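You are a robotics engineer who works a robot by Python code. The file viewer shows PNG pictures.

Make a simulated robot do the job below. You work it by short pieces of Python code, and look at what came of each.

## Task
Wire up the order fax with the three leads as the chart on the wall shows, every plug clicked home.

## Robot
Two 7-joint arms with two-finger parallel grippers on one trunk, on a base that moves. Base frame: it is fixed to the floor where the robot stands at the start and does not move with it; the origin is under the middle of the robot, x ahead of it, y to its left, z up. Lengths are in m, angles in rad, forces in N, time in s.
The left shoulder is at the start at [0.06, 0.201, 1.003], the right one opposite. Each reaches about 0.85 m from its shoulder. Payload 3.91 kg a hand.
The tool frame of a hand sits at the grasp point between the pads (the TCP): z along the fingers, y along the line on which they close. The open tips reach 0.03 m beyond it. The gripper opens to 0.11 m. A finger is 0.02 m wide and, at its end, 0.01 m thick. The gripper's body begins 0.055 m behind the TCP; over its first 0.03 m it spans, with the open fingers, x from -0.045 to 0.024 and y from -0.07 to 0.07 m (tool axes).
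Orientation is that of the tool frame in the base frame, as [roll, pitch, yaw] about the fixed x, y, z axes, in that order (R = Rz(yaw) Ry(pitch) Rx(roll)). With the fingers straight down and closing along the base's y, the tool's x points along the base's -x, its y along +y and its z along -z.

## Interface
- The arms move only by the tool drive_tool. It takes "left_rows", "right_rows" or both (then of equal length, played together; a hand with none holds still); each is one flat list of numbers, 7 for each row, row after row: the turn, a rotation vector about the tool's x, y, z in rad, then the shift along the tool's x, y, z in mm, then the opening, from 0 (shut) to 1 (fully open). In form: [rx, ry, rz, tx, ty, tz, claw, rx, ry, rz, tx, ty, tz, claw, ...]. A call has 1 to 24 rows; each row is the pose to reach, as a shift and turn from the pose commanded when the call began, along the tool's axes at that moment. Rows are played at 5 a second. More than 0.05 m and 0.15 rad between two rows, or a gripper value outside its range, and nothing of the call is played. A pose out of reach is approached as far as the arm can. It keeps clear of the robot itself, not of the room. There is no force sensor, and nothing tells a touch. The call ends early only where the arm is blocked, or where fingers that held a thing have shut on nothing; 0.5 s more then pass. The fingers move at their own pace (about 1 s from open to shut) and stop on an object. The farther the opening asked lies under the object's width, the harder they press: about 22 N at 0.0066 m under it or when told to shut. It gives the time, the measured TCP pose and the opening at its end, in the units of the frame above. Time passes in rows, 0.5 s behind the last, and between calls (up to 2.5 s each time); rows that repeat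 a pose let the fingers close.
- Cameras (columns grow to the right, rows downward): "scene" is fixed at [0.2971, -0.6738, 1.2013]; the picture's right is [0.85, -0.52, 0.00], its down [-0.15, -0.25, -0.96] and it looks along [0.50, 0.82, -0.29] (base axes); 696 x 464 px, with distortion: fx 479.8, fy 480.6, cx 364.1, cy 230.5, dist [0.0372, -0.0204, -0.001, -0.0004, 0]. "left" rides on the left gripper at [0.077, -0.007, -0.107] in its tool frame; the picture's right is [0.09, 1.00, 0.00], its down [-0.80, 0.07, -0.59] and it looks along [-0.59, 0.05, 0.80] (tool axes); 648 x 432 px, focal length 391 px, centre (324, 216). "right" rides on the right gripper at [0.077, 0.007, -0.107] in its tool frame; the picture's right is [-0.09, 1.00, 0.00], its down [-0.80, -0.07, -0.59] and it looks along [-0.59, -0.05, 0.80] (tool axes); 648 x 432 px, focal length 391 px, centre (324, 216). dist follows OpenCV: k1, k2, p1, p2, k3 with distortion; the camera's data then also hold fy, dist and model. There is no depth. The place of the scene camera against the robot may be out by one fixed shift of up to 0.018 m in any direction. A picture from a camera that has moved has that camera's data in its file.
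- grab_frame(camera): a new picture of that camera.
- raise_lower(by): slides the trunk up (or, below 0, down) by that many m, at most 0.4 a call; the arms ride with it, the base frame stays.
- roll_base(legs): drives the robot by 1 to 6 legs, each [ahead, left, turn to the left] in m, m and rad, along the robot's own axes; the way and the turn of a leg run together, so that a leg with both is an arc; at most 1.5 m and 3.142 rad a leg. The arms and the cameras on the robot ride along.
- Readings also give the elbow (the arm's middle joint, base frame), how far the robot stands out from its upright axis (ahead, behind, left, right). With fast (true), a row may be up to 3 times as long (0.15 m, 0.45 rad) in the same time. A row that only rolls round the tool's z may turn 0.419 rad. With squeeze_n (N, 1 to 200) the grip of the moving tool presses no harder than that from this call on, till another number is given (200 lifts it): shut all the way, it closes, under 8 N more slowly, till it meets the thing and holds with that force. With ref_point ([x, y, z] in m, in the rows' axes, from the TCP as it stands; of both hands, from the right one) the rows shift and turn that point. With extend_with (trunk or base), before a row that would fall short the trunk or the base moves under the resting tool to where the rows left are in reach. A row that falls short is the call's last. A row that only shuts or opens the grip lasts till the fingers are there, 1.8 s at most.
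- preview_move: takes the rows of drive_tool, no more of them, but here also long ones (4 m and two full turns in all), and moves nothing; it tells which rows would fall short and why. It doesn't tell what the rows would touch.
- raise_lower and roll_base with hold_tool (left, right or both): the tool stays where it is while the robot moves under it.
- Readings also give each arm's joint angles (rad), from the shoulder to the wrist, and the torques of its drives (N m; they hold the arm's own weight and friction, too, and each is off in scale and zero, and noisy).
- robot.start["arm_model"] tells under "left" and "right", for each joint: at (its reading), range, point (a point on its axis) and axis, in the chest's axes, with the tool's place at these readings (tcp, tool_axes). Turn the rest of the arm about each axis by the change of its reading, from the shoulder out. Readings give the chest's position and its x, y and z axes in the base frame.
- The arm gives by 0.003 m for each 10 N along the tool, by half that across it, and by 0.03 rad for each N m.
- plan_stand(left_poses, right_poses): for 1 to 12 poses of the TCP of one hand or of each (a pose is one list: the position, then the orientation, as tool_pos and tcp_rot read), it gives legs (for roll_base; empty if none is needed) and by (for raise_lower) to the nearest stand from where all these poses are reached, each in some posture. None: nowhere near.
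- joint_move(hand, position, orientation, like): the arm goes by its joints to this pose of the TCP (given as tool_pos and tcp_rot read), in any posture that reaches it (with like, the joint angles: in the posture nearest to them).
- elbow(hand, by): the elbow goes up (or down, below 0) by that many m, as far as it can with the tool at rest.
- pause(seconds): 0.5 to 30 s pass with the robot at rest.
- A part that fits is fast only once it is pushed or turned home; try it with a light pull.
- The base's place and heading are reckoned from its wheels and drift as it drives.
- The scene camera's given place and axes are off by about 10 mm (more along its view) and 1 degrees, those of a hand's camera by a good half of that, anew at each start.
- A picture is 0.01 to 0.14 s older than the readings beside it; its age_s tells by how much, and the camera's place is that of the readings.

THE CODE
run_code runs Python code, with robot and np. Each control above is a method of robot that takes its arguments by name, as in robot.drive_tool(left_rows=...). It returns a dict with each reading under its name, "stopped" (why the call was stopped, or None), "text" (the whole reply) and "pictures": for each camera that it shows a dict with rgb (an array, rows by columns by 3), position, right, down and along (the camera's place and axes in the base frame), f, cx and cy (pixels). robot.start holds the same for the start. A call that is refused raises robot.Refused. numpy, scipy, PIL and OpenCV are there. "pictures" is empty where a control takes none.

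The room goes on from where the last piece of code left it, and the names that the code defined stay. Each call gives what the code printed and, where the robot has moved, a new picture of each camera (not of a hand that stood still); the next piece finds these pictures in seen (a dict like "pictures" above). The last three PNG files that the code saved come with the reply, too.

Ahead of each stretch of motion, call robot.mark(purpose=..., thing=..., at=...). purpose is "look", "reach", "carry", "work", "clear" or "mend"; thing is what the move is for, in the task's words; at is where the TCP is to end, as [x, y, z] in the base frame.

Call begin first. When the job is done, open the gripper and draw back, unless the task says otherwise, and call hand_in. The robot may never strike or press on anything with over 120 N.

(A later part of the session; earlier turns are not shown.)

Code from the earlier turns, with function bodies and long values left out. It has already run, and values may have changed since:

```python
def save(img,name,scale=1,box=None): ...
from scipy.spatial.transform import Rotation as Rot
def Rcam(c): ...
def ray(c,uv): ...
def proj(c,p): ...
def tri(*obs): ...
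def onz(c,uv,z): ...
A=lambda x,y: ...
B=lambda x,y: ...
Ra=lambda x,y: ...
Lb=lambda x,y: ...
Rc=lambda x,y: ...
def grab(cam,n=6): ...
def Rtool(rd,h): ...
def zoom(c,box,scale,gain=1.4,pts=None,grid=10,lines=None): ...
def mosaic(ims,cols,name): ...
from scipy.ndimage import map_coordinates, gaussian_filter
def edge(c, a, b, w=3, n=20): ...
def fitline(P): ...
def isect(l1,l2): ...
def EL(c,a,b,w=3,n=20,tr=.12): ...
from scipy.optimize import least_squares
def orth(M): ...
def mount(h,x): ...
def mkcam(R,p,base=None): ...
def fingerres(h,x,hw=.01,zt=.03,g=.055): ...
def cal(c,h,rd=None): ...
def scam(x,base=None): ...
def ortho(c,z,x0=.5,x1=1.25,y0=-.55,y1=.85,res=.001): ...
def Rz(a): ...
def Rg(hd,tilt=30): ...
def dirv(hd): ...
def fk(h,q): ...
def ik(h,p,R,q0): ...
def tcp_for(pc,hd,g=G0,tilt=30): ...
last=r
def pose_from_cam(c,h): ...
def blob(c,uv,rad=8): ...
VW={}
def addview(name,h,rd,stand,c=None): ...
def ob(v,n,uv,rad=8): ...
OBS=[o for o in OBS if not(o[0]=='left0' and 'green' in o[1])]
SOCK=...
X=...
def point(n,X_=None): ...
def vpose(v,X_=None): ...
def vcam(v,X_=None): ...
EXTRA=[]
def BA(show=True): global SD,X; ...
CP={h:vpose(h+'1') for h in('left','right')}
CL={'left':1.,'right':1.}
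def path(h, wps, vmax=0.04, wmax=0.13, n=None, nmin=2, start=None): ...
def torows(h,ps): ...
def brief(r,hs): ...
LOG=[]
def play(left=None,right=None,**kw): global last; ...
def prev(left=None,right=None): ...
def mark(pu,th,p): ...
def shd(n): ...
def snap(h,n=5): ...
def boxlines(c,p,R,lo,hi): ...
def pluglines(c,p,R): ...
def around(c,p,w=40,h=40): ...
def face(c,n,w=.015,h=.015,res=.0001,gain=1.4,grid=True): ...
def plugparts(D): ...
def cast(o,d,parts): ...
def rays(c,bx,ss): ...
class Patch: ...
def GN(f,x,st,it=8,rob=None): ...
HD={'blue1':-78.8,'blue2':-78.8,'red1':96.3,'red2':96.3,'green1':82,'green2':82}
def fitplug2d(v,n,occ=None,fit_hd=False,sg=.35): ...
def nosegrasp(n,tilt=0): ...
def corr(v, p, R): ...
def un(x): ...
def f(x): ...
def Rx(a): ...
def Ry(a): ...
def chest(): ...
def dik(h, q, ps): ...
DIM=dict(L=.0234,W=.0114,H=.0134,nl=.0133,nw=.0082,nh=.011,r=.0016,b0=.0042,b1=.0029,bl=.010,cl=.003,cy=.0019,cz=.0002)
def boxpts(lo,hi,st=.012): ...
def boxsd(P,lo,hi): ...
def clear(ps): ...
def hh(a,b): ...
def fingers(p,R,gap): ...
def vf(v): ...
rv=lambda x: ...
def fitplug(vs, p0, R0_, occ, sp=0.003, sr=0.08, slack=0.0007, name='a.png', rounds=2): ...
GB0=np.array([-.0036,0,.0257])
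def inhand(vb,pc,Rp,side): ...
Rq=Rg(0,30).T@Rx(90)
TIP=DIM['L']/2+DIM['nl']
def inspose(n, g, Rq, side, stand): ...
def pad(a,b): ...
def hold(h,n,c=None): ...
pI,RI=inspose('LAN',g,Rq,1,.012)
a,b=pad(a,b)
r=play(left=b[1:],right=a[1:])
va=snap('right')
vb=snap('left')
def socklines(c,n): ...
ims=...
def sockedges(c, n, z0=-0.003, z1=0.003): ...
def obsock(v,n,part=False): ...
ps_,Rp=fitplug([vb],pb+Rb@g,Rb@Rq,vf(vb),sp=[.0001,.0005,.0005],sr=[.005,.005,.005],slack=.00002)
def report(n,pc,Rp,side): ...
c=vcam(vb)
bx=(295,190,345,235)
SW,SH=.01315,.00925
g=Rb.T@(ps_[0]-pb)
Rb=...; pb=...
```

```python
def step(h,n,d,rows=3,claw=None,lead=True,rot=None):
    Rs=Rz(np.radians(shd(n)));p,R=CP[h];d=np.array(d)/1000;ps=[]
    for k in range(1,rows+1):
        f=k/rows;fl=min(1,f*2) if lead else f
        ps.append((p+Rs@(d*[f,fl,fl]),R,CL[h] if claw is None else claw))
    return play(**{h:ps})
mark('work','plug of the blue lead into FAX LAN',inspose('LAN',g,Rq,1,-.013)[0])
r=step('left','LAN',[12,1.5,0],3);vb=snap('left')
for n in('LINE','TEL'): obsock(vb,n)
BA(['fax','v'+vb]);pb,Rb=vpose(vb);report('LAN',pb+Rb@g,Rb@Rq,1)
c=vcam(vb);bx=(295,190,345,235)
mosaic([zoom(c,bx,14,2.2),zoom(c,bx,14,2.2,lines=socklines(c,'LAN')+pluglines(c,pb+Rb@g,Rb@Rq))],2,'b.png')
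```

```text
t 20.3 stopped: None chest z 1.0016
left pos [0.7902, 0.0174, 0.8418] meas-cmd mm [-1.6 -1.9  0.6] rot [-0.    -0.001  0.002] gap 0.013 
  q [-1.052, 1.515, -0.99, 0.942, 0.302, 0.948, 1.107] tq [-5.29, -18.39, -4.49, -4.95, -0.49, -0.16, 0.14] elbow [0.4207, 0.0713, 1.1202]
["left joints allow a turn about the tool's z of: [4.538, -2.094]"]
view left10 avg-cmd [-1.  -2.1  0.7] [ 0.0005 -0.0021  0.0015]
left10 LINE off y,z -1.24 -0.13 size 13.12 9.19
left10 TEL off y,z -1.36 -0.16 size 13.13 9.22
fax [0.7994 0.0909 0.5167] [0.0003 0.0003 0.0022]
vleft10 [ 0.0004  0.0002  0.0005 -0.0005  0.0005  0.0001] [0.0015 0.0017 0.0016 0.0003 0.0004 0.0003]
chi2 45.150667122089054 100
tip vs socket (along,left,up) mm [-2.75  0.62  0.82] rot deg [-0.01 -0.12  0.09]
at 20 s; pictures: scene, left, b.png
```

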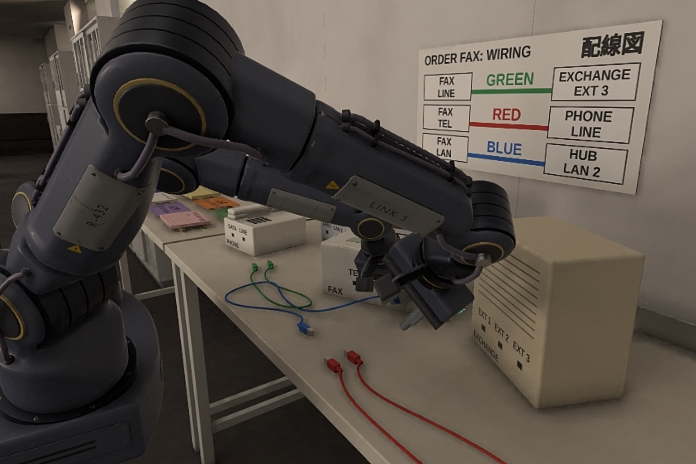

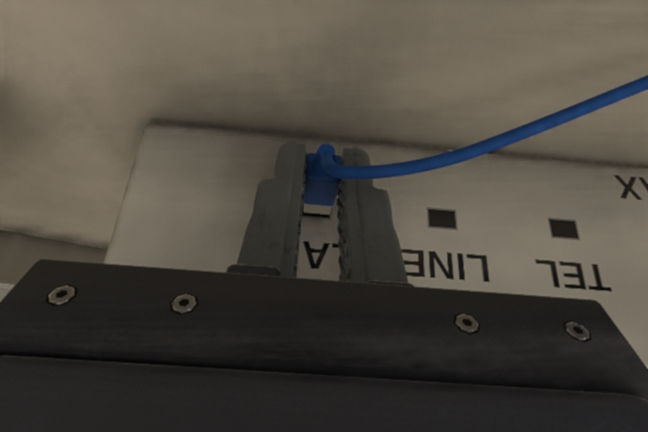

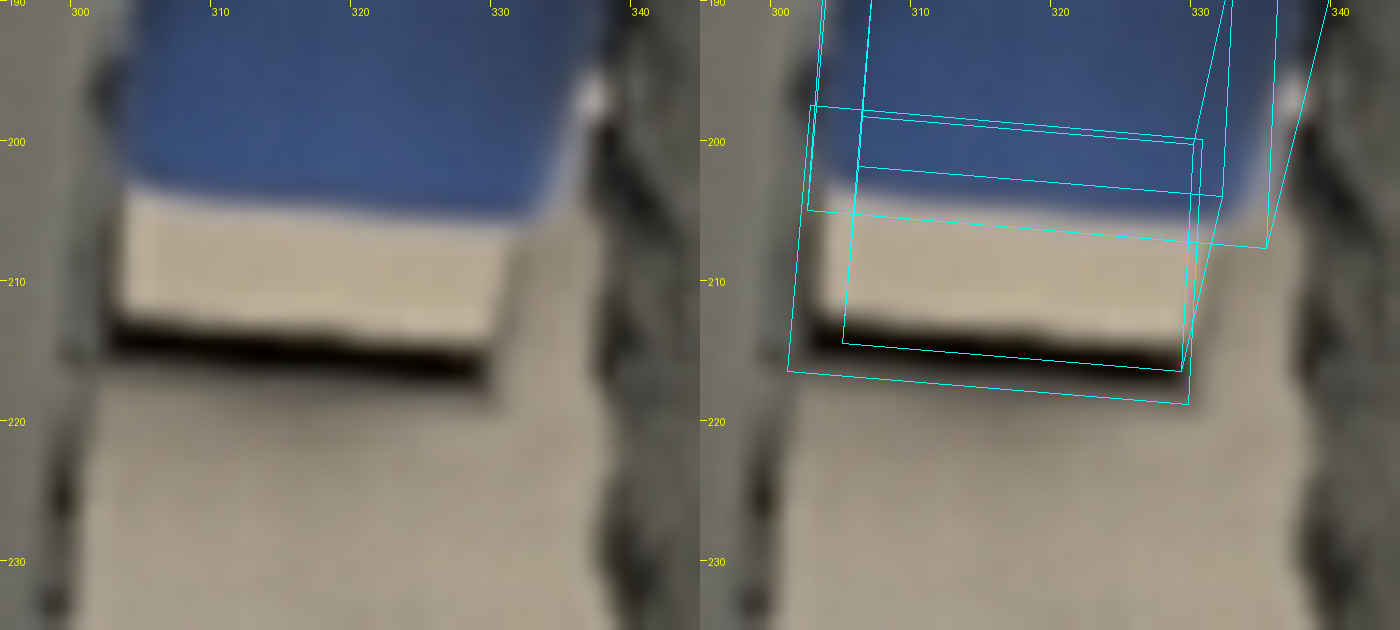

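```python
DIM.update(nh=.0119,H=.014,nw=.008)
def push(h,n,al,lat=0,up=0,claw=None):
    Rs=Rz(np.radians(shd(n)));p,R=CP[h]
    r=play(**{h:[(p+Rs@np.array([a,lat,up])/1000,R,CL[h] if claw is None else claw) for a in al]})
    return r
def localpose(v,socks):
    # tool pose from the readings and the neighbouring sockets, the map held fixed
    h=VW[v]['h'];X.setdefault('v'+v,np.zeros(6))
    for it in range(2):
        c=vcam(v);O=[]
        for n in socks:
            e,p,l=sockedges(c,n);O.append((p,proj(c,p+(e[0]+e[1])/2*l+[0,0,(e[2]+e[3])/2])))
        def f(x):
            Y=dict(X);Y['v'+v]=x;c=vcam(v,Y);return np.concatenate([(proj(c,p)-uv)/.15 for p,uv in O]+[x/np.r_[[.0018]*3,[.0006]*3]])
        X['v'+v]=least_squares(f,X['v'+v]+1e-4,method='lm').x
    print(v,'adj',X['v'+v],'chi2',round(float((f(X['v'+v])**2).sum()),1))
def state(h,n,socks,side):
    v=snap(h);localpose(v,socks);pb,Rb=vpose(v);report(n,pb+Rb@g,Rb@Rq,side)
    print('actual-cmd in socket frame',(Rz(np.radians(shd(n))).T@(pb-CP[h][0])*1000).round(2))
    c=vcam(v);bx=around(c,pb+Rb@g+(Rb@Rq)[:,0]*.005,45,50)
    mosaic([zoom(c,bx,8,2.2),zoom(c,bx,8,2.2,lines=socklines(c,n)+pluglines(c,pb+Rb@g,Rb@Rq))],2,'b.png');return v
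r=push('left','LAN',[.8,2.5,6,10,14,17],-.45,-.7);vb=state('left','LAN',['LINE','TEL'],1)
```

```text
t 21.8 stopped: None chest z 1.002
left pos [0.8019, 0.0233, 0.8414] meas-cmd mm [-4.9 -4.   0.9] rot [0.    0.008 0.006] gap 0.013 
  q [-1.009, 1.52, -0.984, 0.895, 0.298, 0.967, 1.093] tq [-0.59, -19.06, -6.69, -4.75, -1.57, -1.74, 0.01] elbow [0.4364, 0.0805, 1.1161]
["left joints allow a turn about the tool's z of: [4.538, -2.094]"]
view left11 avg-cmd [-4.8 -3.7  1.2] [0.0001 0.0057 0.0036]
left11 adj [-0.0002  0.0001  0.0006 -0.0005 -0.0003 -0.0004] chi2 1.5
tip vs socket (along,left,up) mm [ 9.69  0.15 -0.26] rot deg [0.16 0.29 0.22]
actual-cmd in socket frame [-6.53 -0.81  0.73]
at 22 s; pictures: scene, left, b.png
```

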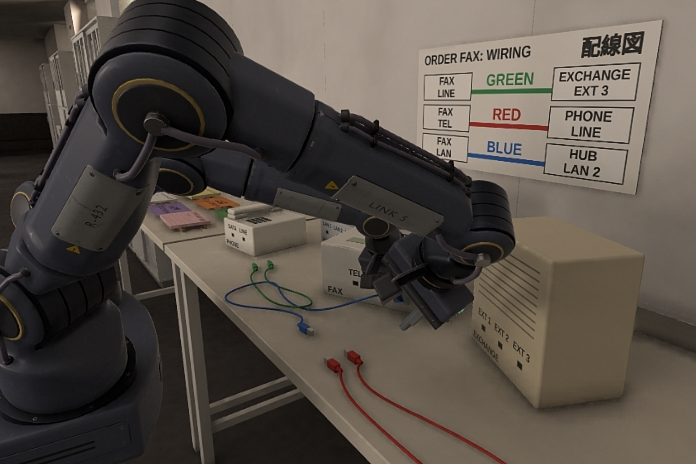

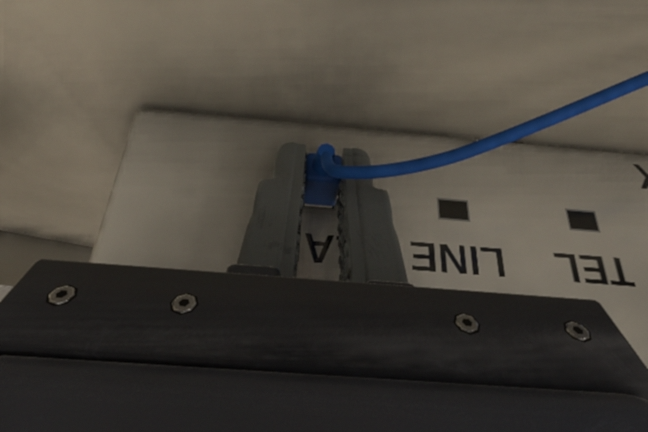

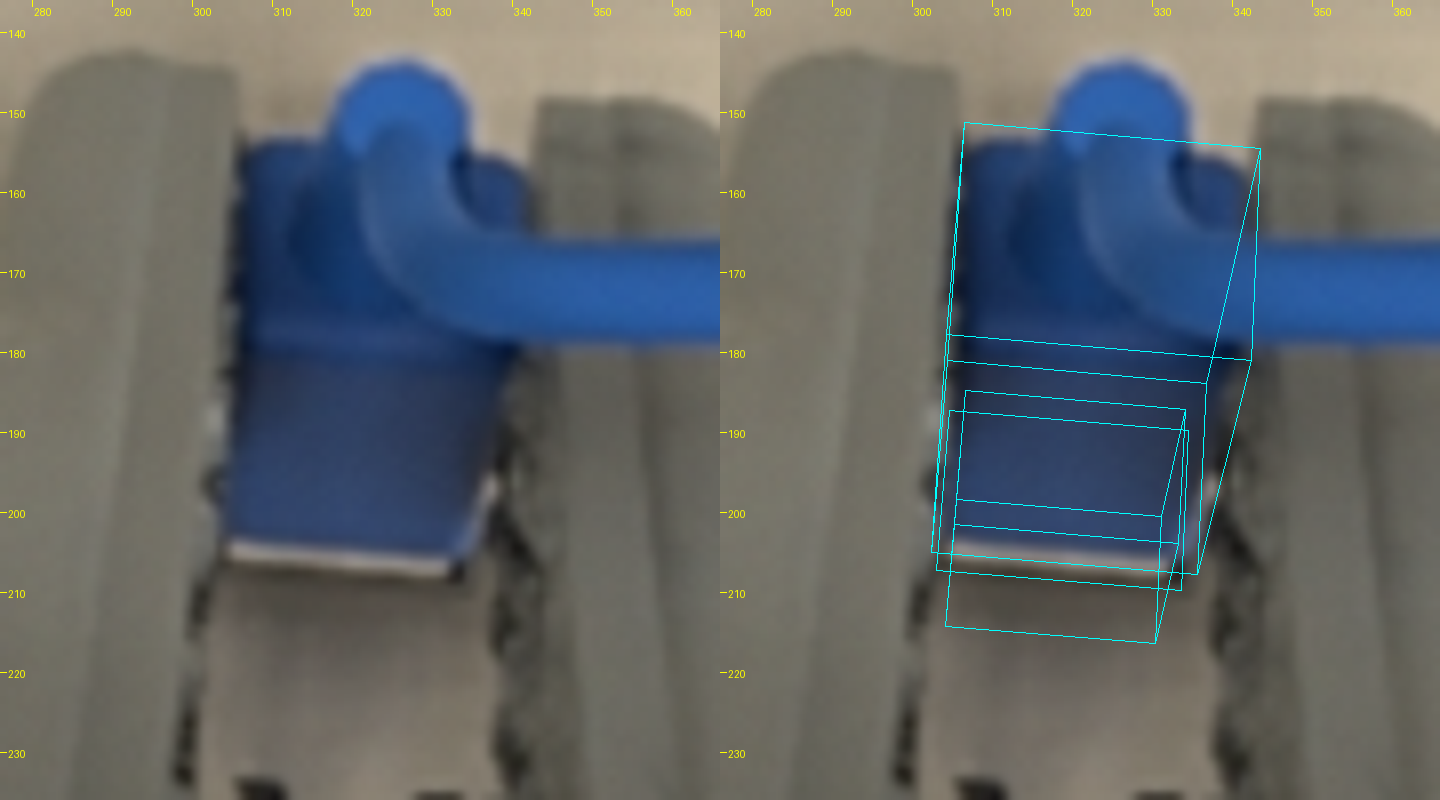

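```python
def force(h,n,r0,r1=None):
    r1=r1 or last;pp,RR,pts,ax=fk(h,r1[h+'_joint angles']);pp=pp+RR@g;J=np.cross(ax,pp-pts);dt=np.array(r1[h+'_joint torques'])-r0[h+'_joint torques']
    w=1/np.array([.5,.6,.4,.4,.12,.12,.12]);F=np.linalg.lstsq(J*w[:,None],dt*w,rcond=None)[0];F=Rz(np.radians(shd(n))).T@F;print('force (along,left,up) N',F.round(1));return F
free=LOG[-2];force('left','LAN',free)
```

```text
force (along,left,up) N [11.1 -3.4 -2.9]
at 22 s; pictures: none, as the robot has not moved
```

```python
r=push('left','LAN',[1.5,3]);vb=state('left','LAN',['LINE','TEL'],1);force('left','LAN',free)
```

```text
t 22.5 stopped: None chest z 1.002
left pos [0.8061, 0.0249, 0.842] meas-cmd mm [-3.3 -3.8  1.5] rot [-0.002  0.006  0.004] gap 0.013 
  q [-0.997, 1.522, -0.984, 0.88, 0.297, 0.974, 1.089] tq [-2.07, -19.87, -7.02, -5.14, -1.59, -1.83, 0.06] elbow [0.4367, 0.0834, 1.1144]
["left joints allow a turn about the tool's z of: [4.538, -2.094]"]
view left12 avg-cmd [-3.  -3.8  1.4] [-0.0002  0.0066  0.0039]
left12 adj [-0.0002  0.0002  0.0007 -0.001   0.0003 -0.0005] chi2 4.2
tip vs socket (along,left,up) mm [13.94 -0.01 -0.14] rot deg [0.17 0.35 0.25]
actual-cmd in socket frame [-5.26 -1.    0.89]
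force (along,left,up) N [ 9.9 -3.6 -0.7]
at 22 s; pictures: scene, left, b.png
```

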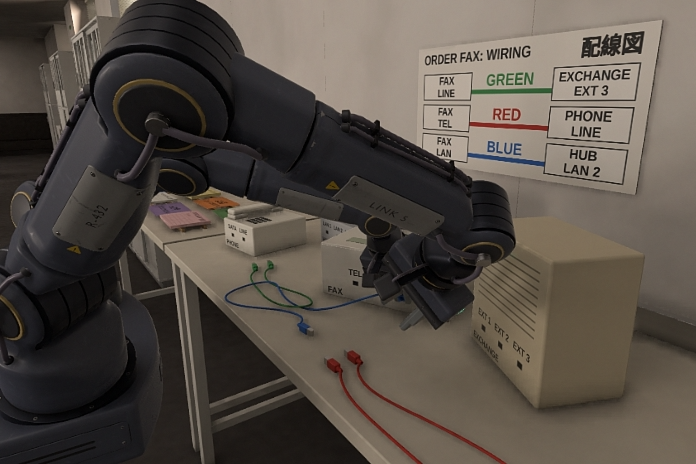

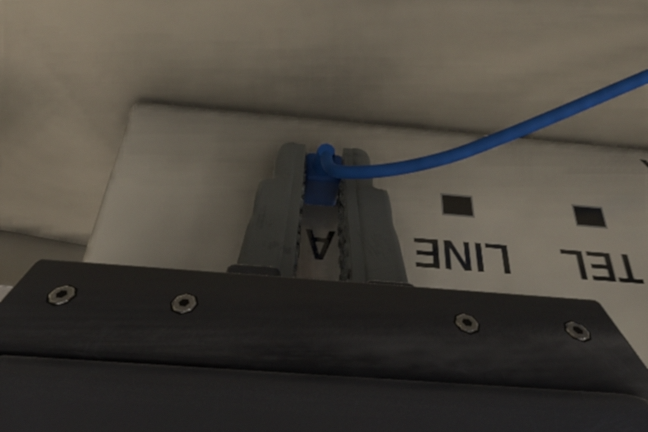

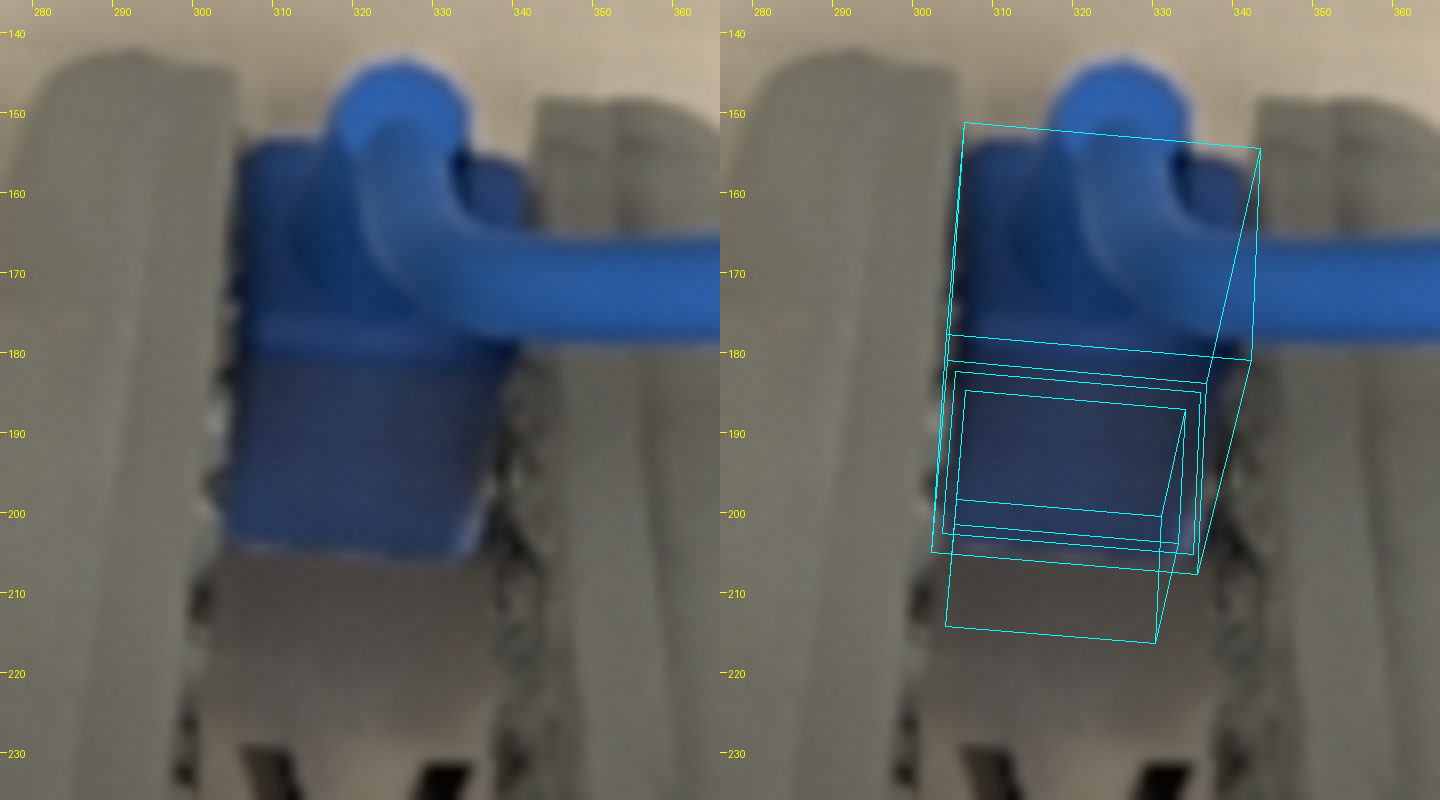

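```python
r=push('left','LAN',[-4,-7.5]);vb=state('left','LAN',['LINE','TEL'],1);force('left','LAN',free)
```

```text
t 23.3 stopped: None chest z 1.0017
left pos [0.8057, 0.025, 0.8415] meas-cmd mm [ 2.8 -0.   1. ] rot [ 0.003 -0.006 -0.001] gap 0.013 
  q [-1.012, 1.52, -0.99, 0.906, 0.293, 0.948, 1.094] tq [-7.83, -18.55, -2.58, -4.2, 0.08, 0.46, 0.13] elbow [0.4351, 0.0751, 1.1167]
["left joints allow a turn about the tool's z of: [4.538, -2.094]"]
view left13 avg-cmd [3.7 0.6 0.3] [ 0.0031 -0.0067 -0.0015]
left13 adj [ 0.0002  0.0004  0.0019 -0.0015 -0.0001 -0.    ] chi2 7.4
tip vs socket (along,left,up) mm [14.18  0.12 -0.22] rot deg [-0.02 -0.41  0.  ]
actual-cmd in socket frame [ 2.2  -0.62  0.26]
force (along,left,up) N [-5.4  1.2  0.5]
at 23 s; pictures: scene, b.png
```

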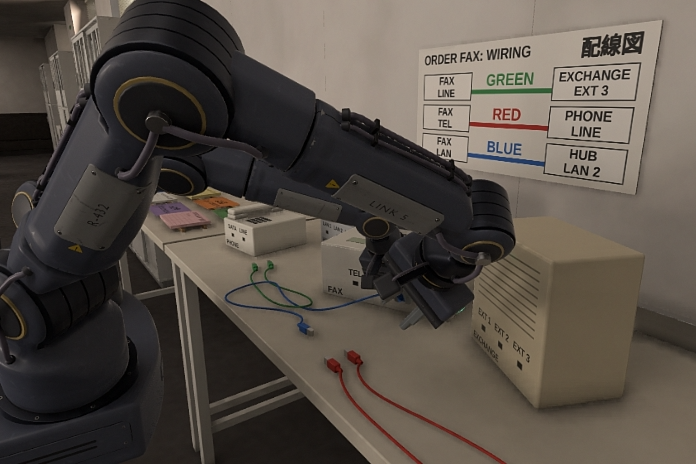

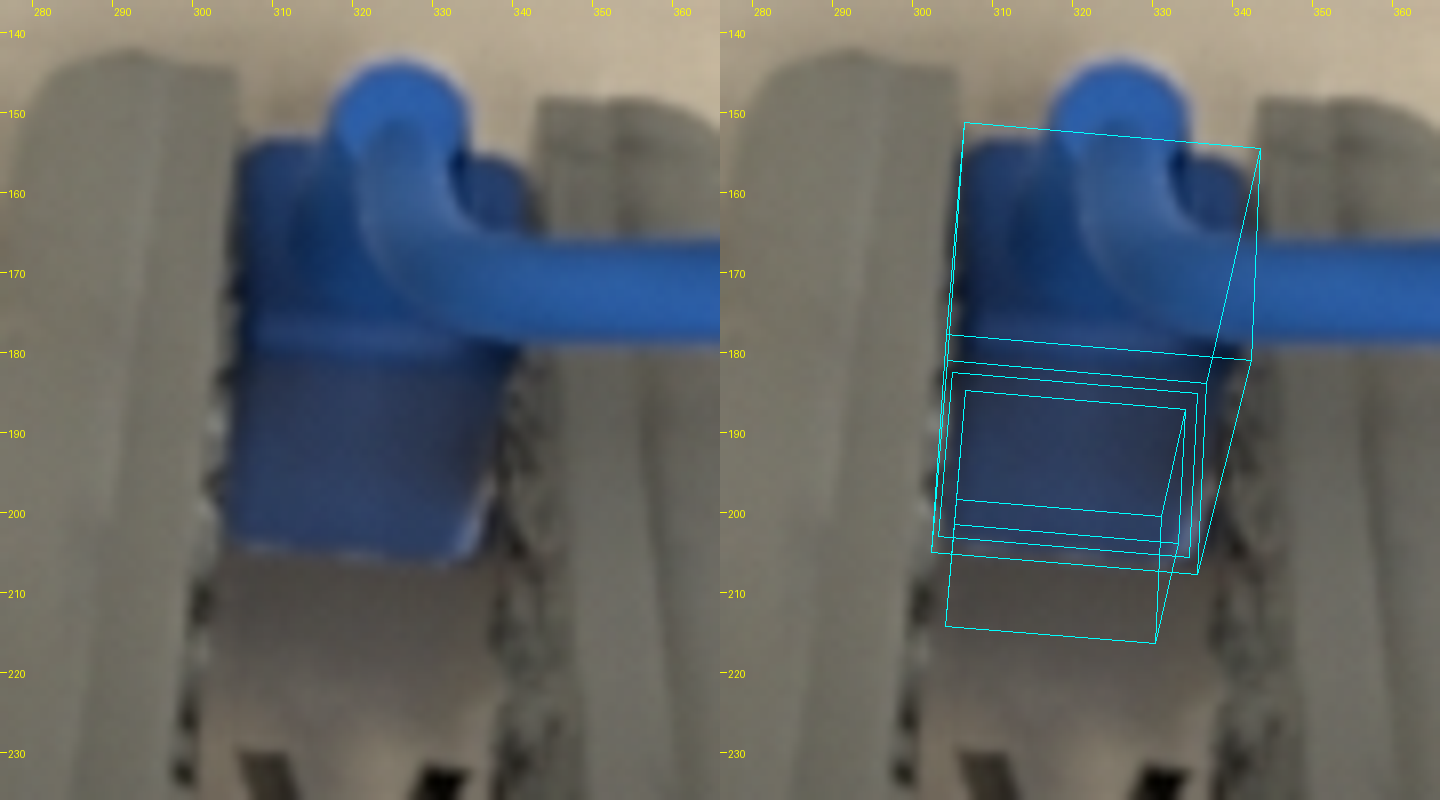

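```python
def scenecheck(ns):
    c=scam(X['scene'],grab('scene',4))
    for n in ns:
        p0=point(n);P=Patch(c,p0,Rz(np.radians(HD[n])),DIM);un=lambda x:(p0+[x[0],x[1],0],Rz(np.radians(HD[n])+x[2]))
        x,sd,rms=GN(lambda x:np.r_[P.res(*un(x),DIM),x[2]/.2],np.zeros(3),np.array([.0004,.0004,.02]),10,1);print(n,(x[:2]*1000).round(1),np.degrees(x[2]).round(1),round(rms,2))
    return c
c=scenecheck(['green1','green2','blue1','red1','red2'])
def release(h,n,back=2.5):
    p,R=CP[h];p=p+dirv(shd(n))*back/1000
    r=play(**{h:[(p,R,0.),(p,R,.26)]});assert r[h+'_finger_gap']>.02;return r
pG,RG=nosegrasp('green2');p,R=CP['left']
def togreen2():
    p,R=CP['left'];return path('left',[(p-R[:,2]*.055,R,.26),(np.array([.675,.18,.95]),Rg(55,14),.26),(pG+[-.005,-.02,.07],RG,.26),(pG+[0,0,.03],RG,.26),(pG,RG,.26)],vmax=.045)
ps=togreen2();print(len(ps),clear(ps));prev(left=ps)
```

```text
green1 [-0.3 -1.4] 0.7 0.55
green2 [-0.3 -0.3] 0.2 0.51
blue1 [ 0.2 -0. ] -1.0 0.56
red1 [-0.3 -0.5] 0.3 0.54
red2 [-0.2 -0.3] -0.1 0.5
16 {'table': 0.082, 'fax': 0.038, 'ex': 0.08, 'ph': 0.028}
every row is in reach
at 23 s; pictures: scene
```

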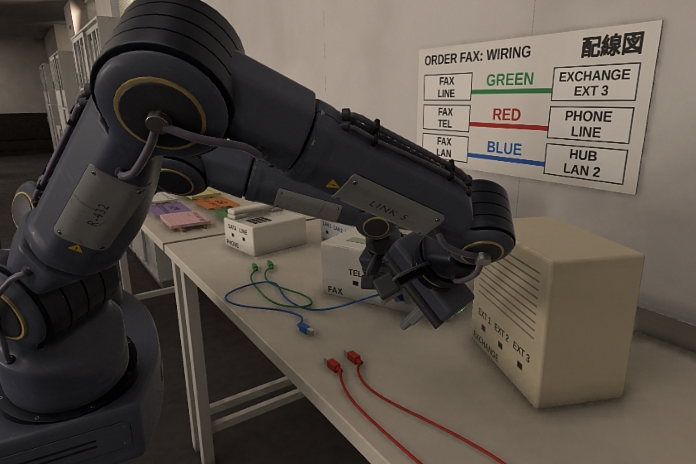

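```python
p,R=CP['left'];mark('clear','plug of the blue lead',p-R[:,2]*.055);r=release('left','LAN')
p,R=CP['left'];ps=path('left',[(p-R[:,2]*.055,R,.26),(np.array([.675,.18,.95]),Rg(55,14),.26),(pG+[-.005,-.02,.07],RG,.26),(pG+[0,0,.018],RG,.26)],vmax=.045)
mark('reach','plug of the green lead',pG);r=play(left=ps);va=snap('left')
def showplug(v,n,name='a.png'):
    c=vcam(v);p=point(n);bx=around(c,p,45,75);mosaic([zoom(c,bx,5),zoom(c,bx,5,lines=pluglines(c,p,Rz(np.radians(HD[n]))))],2,name)
showplug(va,'green2')
zoom(grab('right'),(300,0,600,260),4).save('b.png')
```

```text
t 24.2 stopped: None chest z 1.002
left pos [0.8052, 0.0256, 0.8408] meas-cmd mm [ 0.2 -0.7  0.3] rot [ 0.004 -0.002 -0.003] gap 0.0293 
  q [-1.011, 1.518, -0.986, 0.906, 0.291, 0.951, 1.089] tq [-5.07, -18.56, -4.12, -5.16, -0.37, -0.14, 0.13] elbow [0.4351, 0.0751, 1.1167]
["left joints allow a turn about the tool's z of: [4.538, -2.094]"]
t 27.9 stopped: None chest z 1.0024
left pos [0.6864, 0.4606, 0.8322] meas-cmd mm [-1.9 -1.4  2. ] rot [0.003 0.001 0.001] gap 0.0293 
  q [-0.429, 0.909, -1.054, 1.632, 0.564, 0.88, 0.744] tq [-6.27, -12.45, -2.93, -4.15, -0.02, -0.06, 0.12] elbow [0.4995, 0.3096, 1.236]
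["left joints allow a turn about the tool's z of: [4.712, -2.618]"]
view left14 avg-cmd [-1.9 -1.8  1.4] [ 0.0039 -0.0006  0.001 ]
at 28 s; pictures: scene, left, a.png, b.png
```

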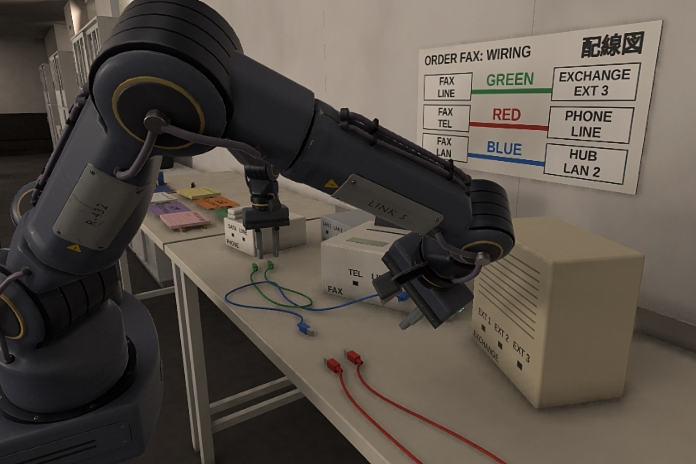

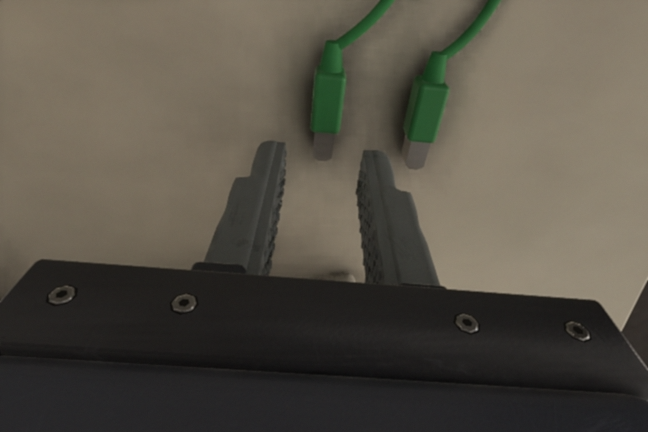

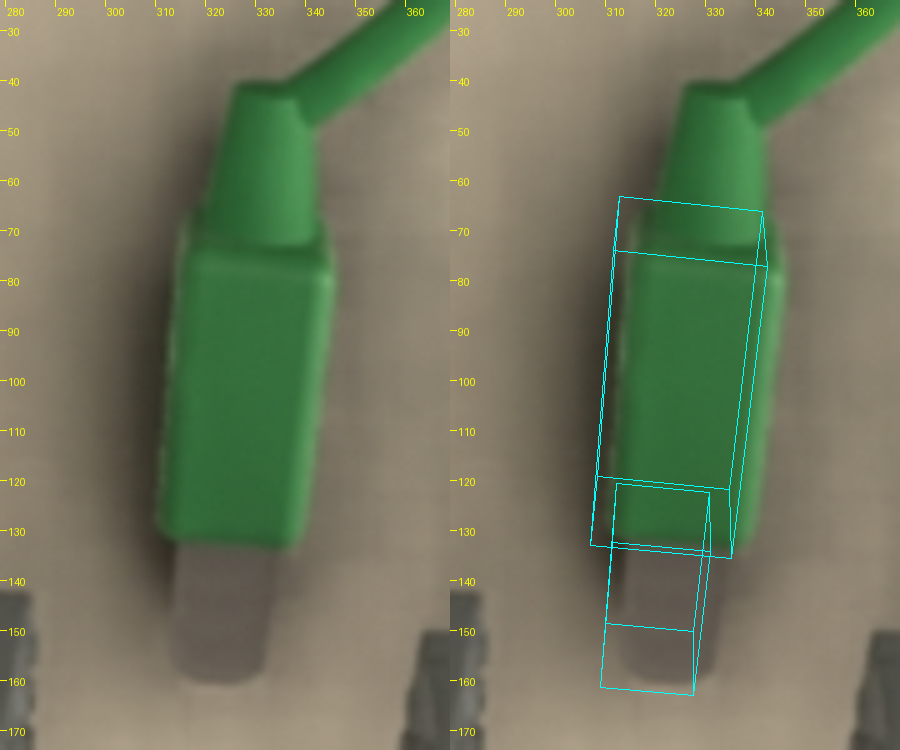

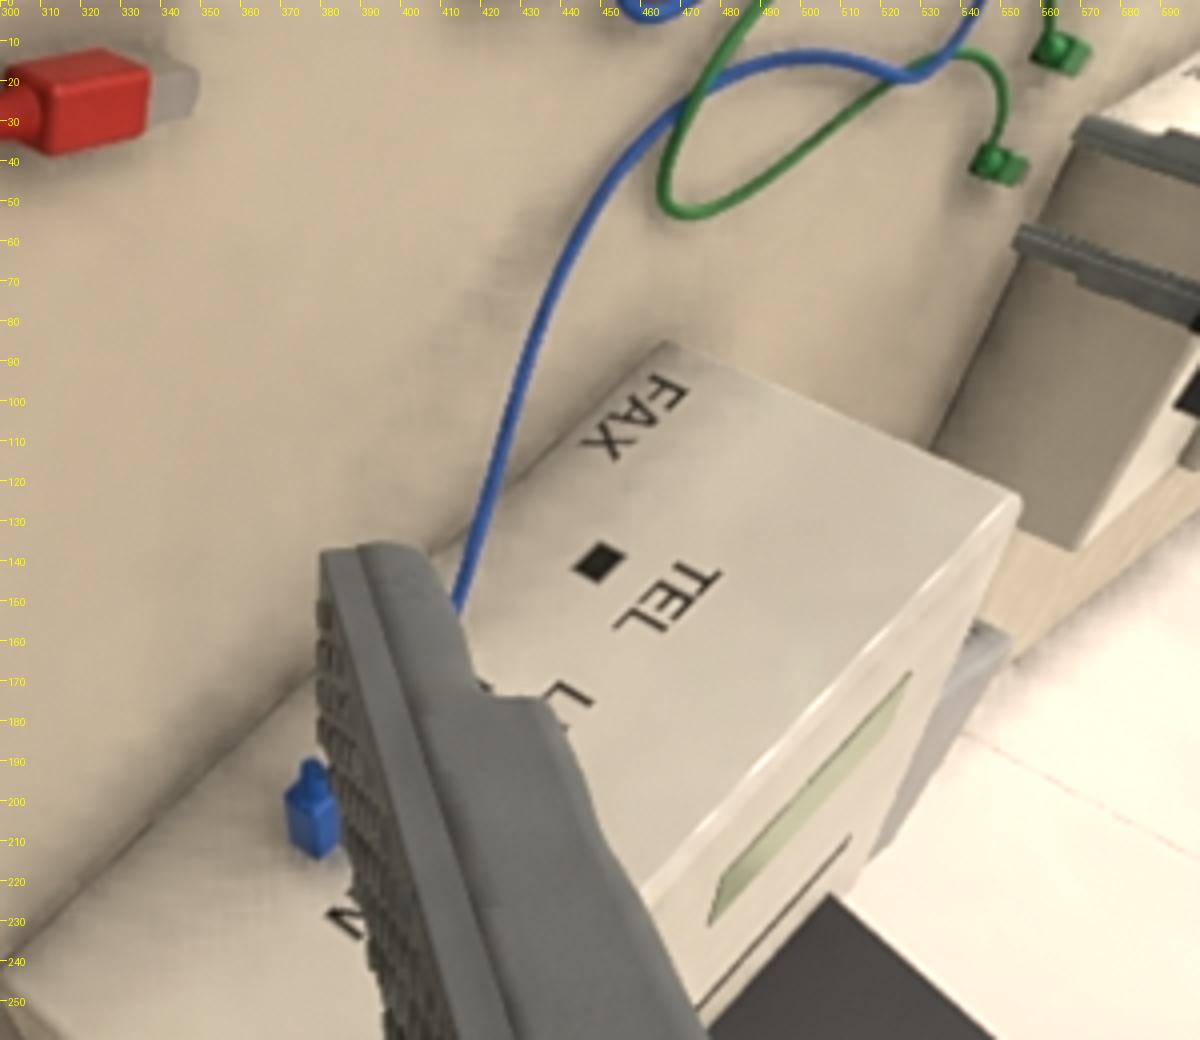

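```python
def locate(v,n,it=2):
    c=vcam(v);p0=point(n);hd=np.radians(HD[n])
    for k in range(it):
        P=Patch(c,p0,Rz(hd),DIM,vf(v),pad=9 if k<it-1 else 6);un=lambda x:(p0+[x[0],x[1],0],Rz(hd+x[2]))
        x,sd,rms=GN(lambda x:np.r_[P.res(*un(x),DIM),x[2]/.2],np.zeros(3),np.array([.0003,.0003,.015]),10,1);p0,hd=un(x)[0],hd+x[2]
    print(n,'moved',((p0-point(n))*1000).round(1),'hd',np.degrees(hd).round(1),'rms',round(rms,2))
    OBS[:]=[o for o in OBS if o[1]!=n];X[n]=p0[:2];HD[n]=np.degrees(hd)
def pick(h,v,n,thing):
    p,R=nosegrasp(n);p,R=corr(v,p,R);ps=path(h,[(p,R,CL[h])],vmax=.015);ps.append((p,R,0.));mark('reach',thing,p);return play(**{h:ps})
locate(va,'green2');r=pick('left',va,'green2','plug of the green lead');va=snap('left');showplug(va,'green2')
def handposes(pc,hd,side,lean=48,pitch=10):
    Rp=Rz(np.radians(hd))@Ry(pitch)@Rx(side*lean);pc=np.array(pc);RB=Rp@Rx(-side*90)@Rg(0,30);return pc+Rp@[.0238,0,.026],Rp@Rg(0,0),pc-RB@GB0,RB
for pc,hd in[((.66,.31,.89),35),((.65,.29,.89),30),((.65,.33,.87),40)]:
    pA,RA,pB,RB=handposes(pc,hd,-1)
    b=path('right',[(pB-RB[:,2]*.10,RB,.3),(pB-RB[:,2]*.035,RB,.3),(pB,RB,.3)]);a=path('left',[(CP['left'][0]+[.005,-.008,.035],CP['left'][1],0),(pA,RA,0)],n=len(b))
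    print(len(b),clear(a),clear(b),min(hh(x,y) for x,y in zip(a,b)),dik('left',last['left_joint angles'],a)[-1].round(2),dik('right',last['right_joint angles'],b)[-1].round(2))
```

```text
green2 moved [-1.3 -0.1  0. ] hd 82.5 rms 0.42
t 29.5 stopped: None chest z 1.0024
left pos [0.688, 0.4617, 0.8123] meas-cmd mm [-0.6 -2.   1.5] rot [-0.001  0.003  0.002] gap 0.007 
  q [-0.384, 0.939, -1.016, 1.625, 0.59, 0.848, 0.73] tq [-6.1, -12.51, -2.88, -4.28, 0.0, 0.0, 0.09] elbow [0.5113, 0.3123, 1.2241]
["left joints allow a turn about the tool's z of: [4.712, -2.618]"]
view left15 avg-cmd [-0.7 -1.6  1.2] [0.     0.002  0.0014]
15 {'table': 0.092, 'ph': 0.031} {'fax': 0.024} 0.029 [-0.04  0.5  -0.47  1.91  1.04  0.9  -0.47] [-0.17  0.94  0.49  1.57 -0.01  0.53  0.1 ]
15 {'table': 0.092, 'ph': 0.032} {'fax': 0.047} 0.029 [-0.07  0.51 -0.46  1.92  1.01  0.92 -0.48] [-0.15  0.87  0.47  1.7   0.01  0.42  0.15]
15 {'table': 0.088, 'ph': 0.031} {'table': 0.099, 'fax': 0.025} 0.029 [ 0.06  0.49 -0.44  1.98  1.11  0.84 -0.56] [-0.19  1.02  0.49  1.52 -0.01  0.55  0.03]
at 30 s; pictures: scene, left, a.png
```

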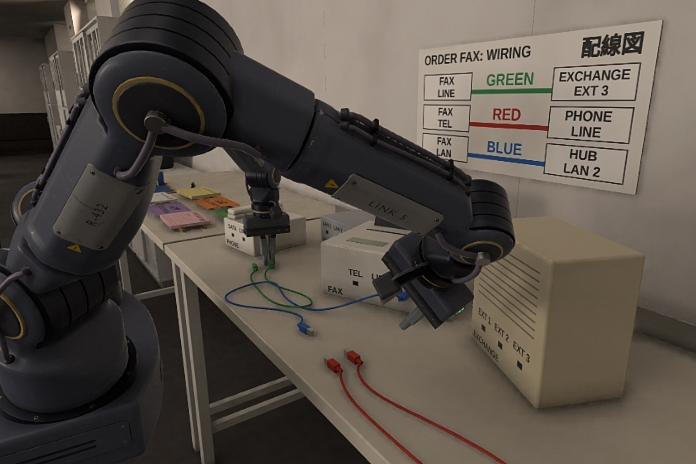

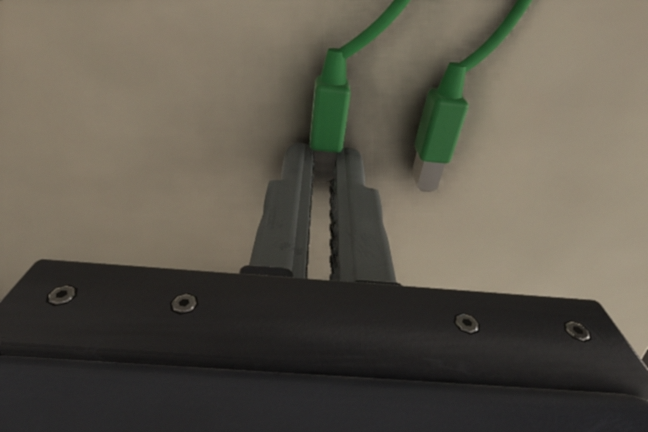

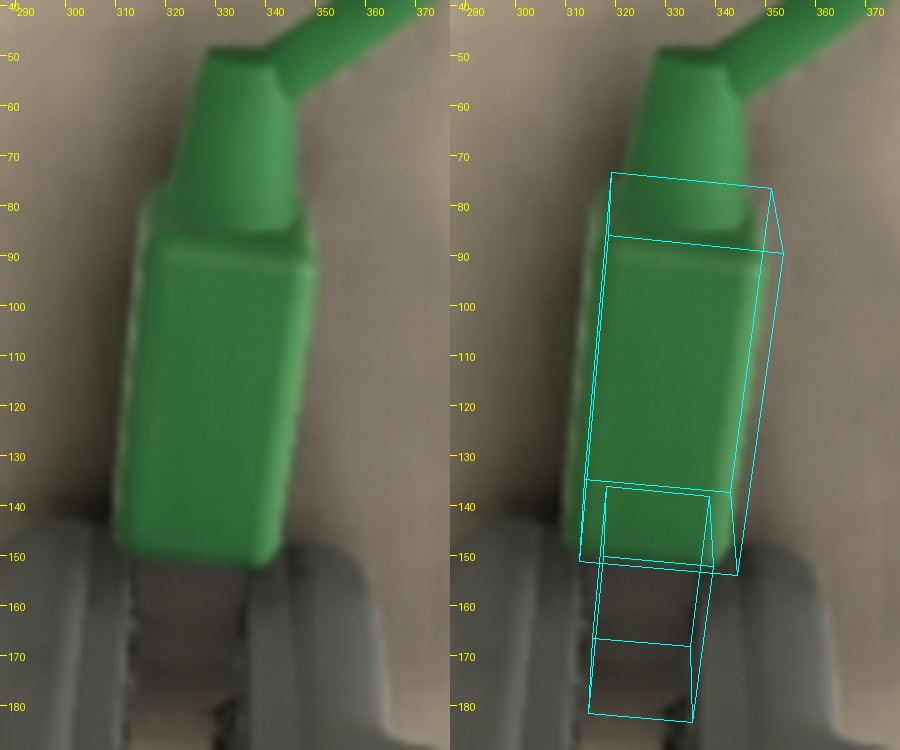

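```python
pA,RA,pB,RB=handposes((.655,.29,.89),32,-1)
b=path('right',[(pB-RB[:,2]*.09,RB,.3),(pB-RB[:,2]*.035,RB,.3)],vmax=.045);a=path('left',[(CP['left'][0]+[.008,-.008,.035],CP['left'][1],0),(pA,RA,0)],n=len(b))
print(len(b),clear(a),clear(b));prev(left=a,right=b)
mark('carry','plug of the green lead',pA)
r=play(left=a,right=b);va=snap('left');vb=snap('right')
def heldfit(va,vb):
    pa,Ra_=vpose(va);Rp=Ra_@Rg(0,0).T;pc=pa-Rp@[.0238,0,.026]
    return fitplug([va,vb],pc,Rp,vf(va)+vf(vb),sr=[.01,.05,.01])
ps_,Rp=heldfit(va,vb)
```

```text
12 {'table': 0.095, 'ph': 0.033} {'fax': 0.061}
every row is in reach
t 33.1 stopped: None chest z 1.0013
left pos [0.6664, 0.3179, 0.9031] meas-cmd mm [-0.8 -2.5  0.1] rot [0.001 0.005 0.002] gap 0.007 
  q [-0.091, 0.492, -0.466, 1.936, 1.035, 0.887, -0.464] tq [-4.58, -10.5, 1.2, -4.2, 0.52, 0.57, 0.16] elbow [0.4152, 0.4284, 1.2868]
right pos [0.6495, 0.2475, 0.9352] meas-cmd mm [-1.1  0.3  2.2] rot [-0.004 -0.002  0.001] gap 0.0339 
  q [-0.093, 0.792, 0.506, 1.688, 0.031, 0.538, 0.099] tq [-5.31, -13.08, 4.13, -4.22, 0.43, -0.4, -0.01] elbow [0.4941, -0.1223, 1.2337]
["left joints allow a turn about the tool's z of: [4.189, -3.665]", "right joints allow a turn about the tool's z of: [3.665, -4.014]"]
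view left16 avg-cmd [-0.6 -2.1  0.5] [-0.0001  0.0035  0.0019]
view right17 avg-cmd [-1.2  0.1  1.5] [-0.0032 -0.0022  0.0014]
fit dp [-1.21  1.16  0.13] drot deg [-0.3 -1.2 -0.4] slack [-1.26  0.85  1.16 -0.03] sd [0.1  0.16 0.14] [0.2 0.2 0.1] rms 0.59
at 33 s; pictures: scene, right, left, a.png
```

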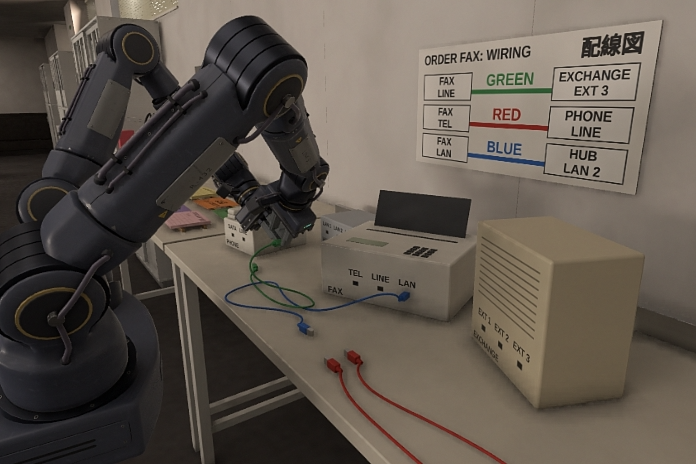

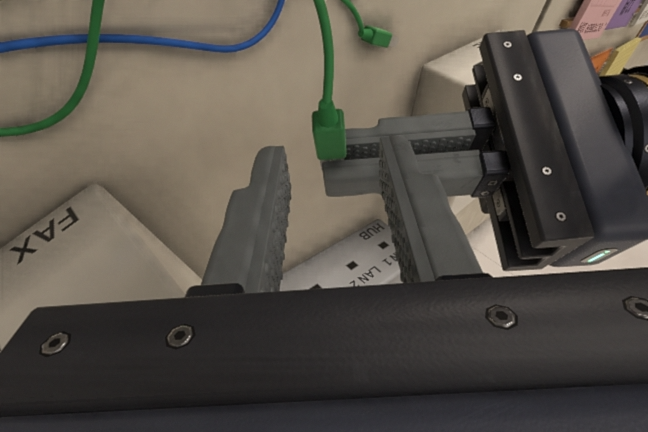

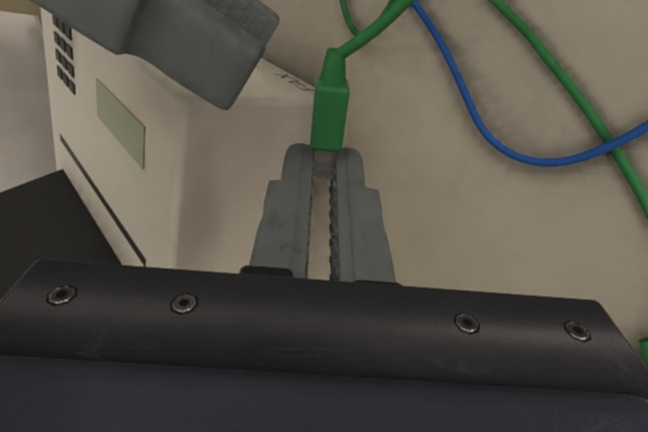

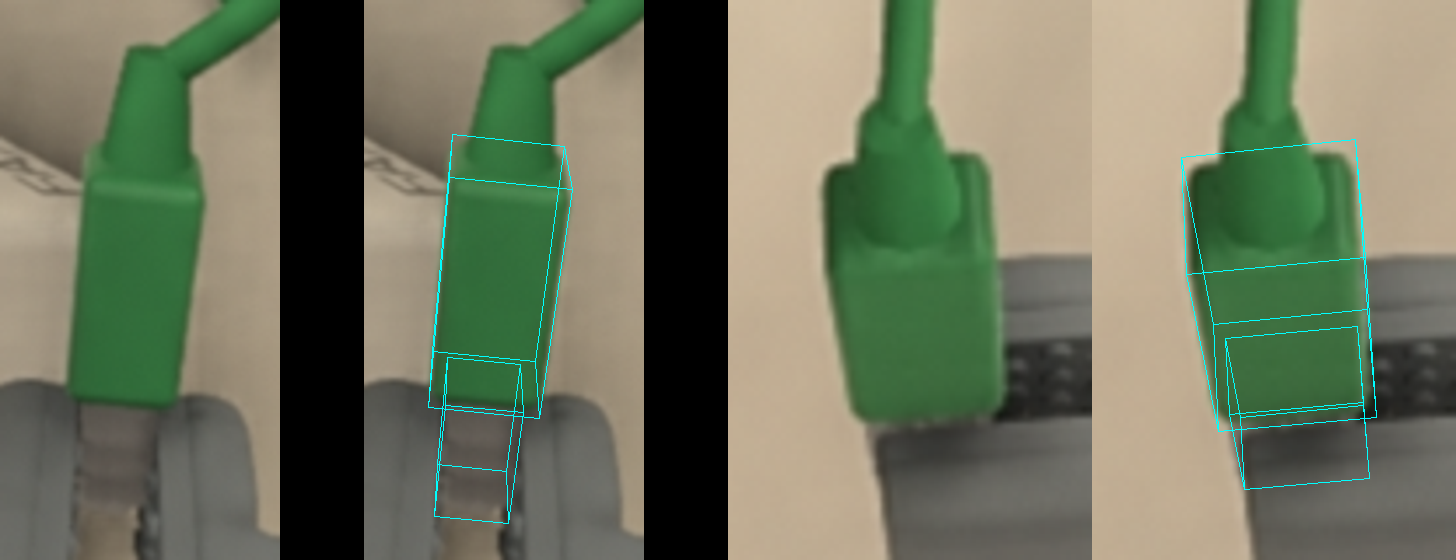

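```python
def onray(va,vb,ps_):
    ca,cb=vcam(va),vcam(vb);p,e=tri((ca,proj(ca,ps_[0])),(cb,proj(cb,ps_[1])));o,d=ray(cb,proj(cb,ps_[1]));print('tri gap',e);return o+d*((p-o)@d)
def take(hb,va,vb,ps_,Rp,side,thing):
    pc=onray(va,vb,ps_);RB=Rp@Rx(-side*90)@Rg(0,30);p,R=corr(vb,pc-RB@GB0,RB)
    pa,Ra_=vpose(va);print('in A',Rp.T@(pa-pc)*1000)
    ps=path(hb,[(p,R,.24)],vmax=.02);ps.append((p,R,0.));mark('reach',thing,p);play(**{hb:ps});return pc
pc=take('right',va,vb,ps_,Rp,-1,'plug of the green lead');va=snap('left');vb=snap('right')
ps_,Rp2=fitplug([va,vb],pc,Rp,vf(va)+vf(vb),sp=.0003,sr=.005)
g,Rq=inhand(vb,onray(va,vb,ps_),Rp2,-1)
```

```text
tri gap [0.0006, 0.0006]
in A [25.7752 -0.8464 24.1672]
t 35.0 stopped: None chest z 1.0013
right pos [0.6501, 0.2679, 0.9084] meas-cmd mm [ 0.3 -1.7  1.3] rot [ 0.001 -0.001  0.001] gap 0.0131 
  q [-0.117, 0.876, 0.497, 1.676, 0.019, 0.459, 0.079] tq [-4.27, -13.23, 3.58, -4.25, 0.27, -0.56, -0.03] elbow [0.5123, -0.1097, 1.2166]
["right joints allow a turn about the tool's z of: [3.665, -4.014]"]
view left18 avg-cmd [-0.7 -2.1  0.4] [-0.0005  0.0032  0.003 ]
view right19 avg-cmd [ 0.4 -1.2  1.8] [ 0.0012 -0.0011  0.0012]
fit dp [ 0.22 -0.15 -0.02] drot deg [ 0.  -0.2  0.2] slack [-0.8   0.41 -0.86  1.32] sd [0.13 0.17 0.15] [0.2 0.2 0.2] rms 0.80
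tri gap [0.0001, 0.0001]
in hand [-3.7773  0.1049 26.5075] [-0.1994 -0.1301  0.2122]
at 35 s; pictures: scene, right, a.png
```

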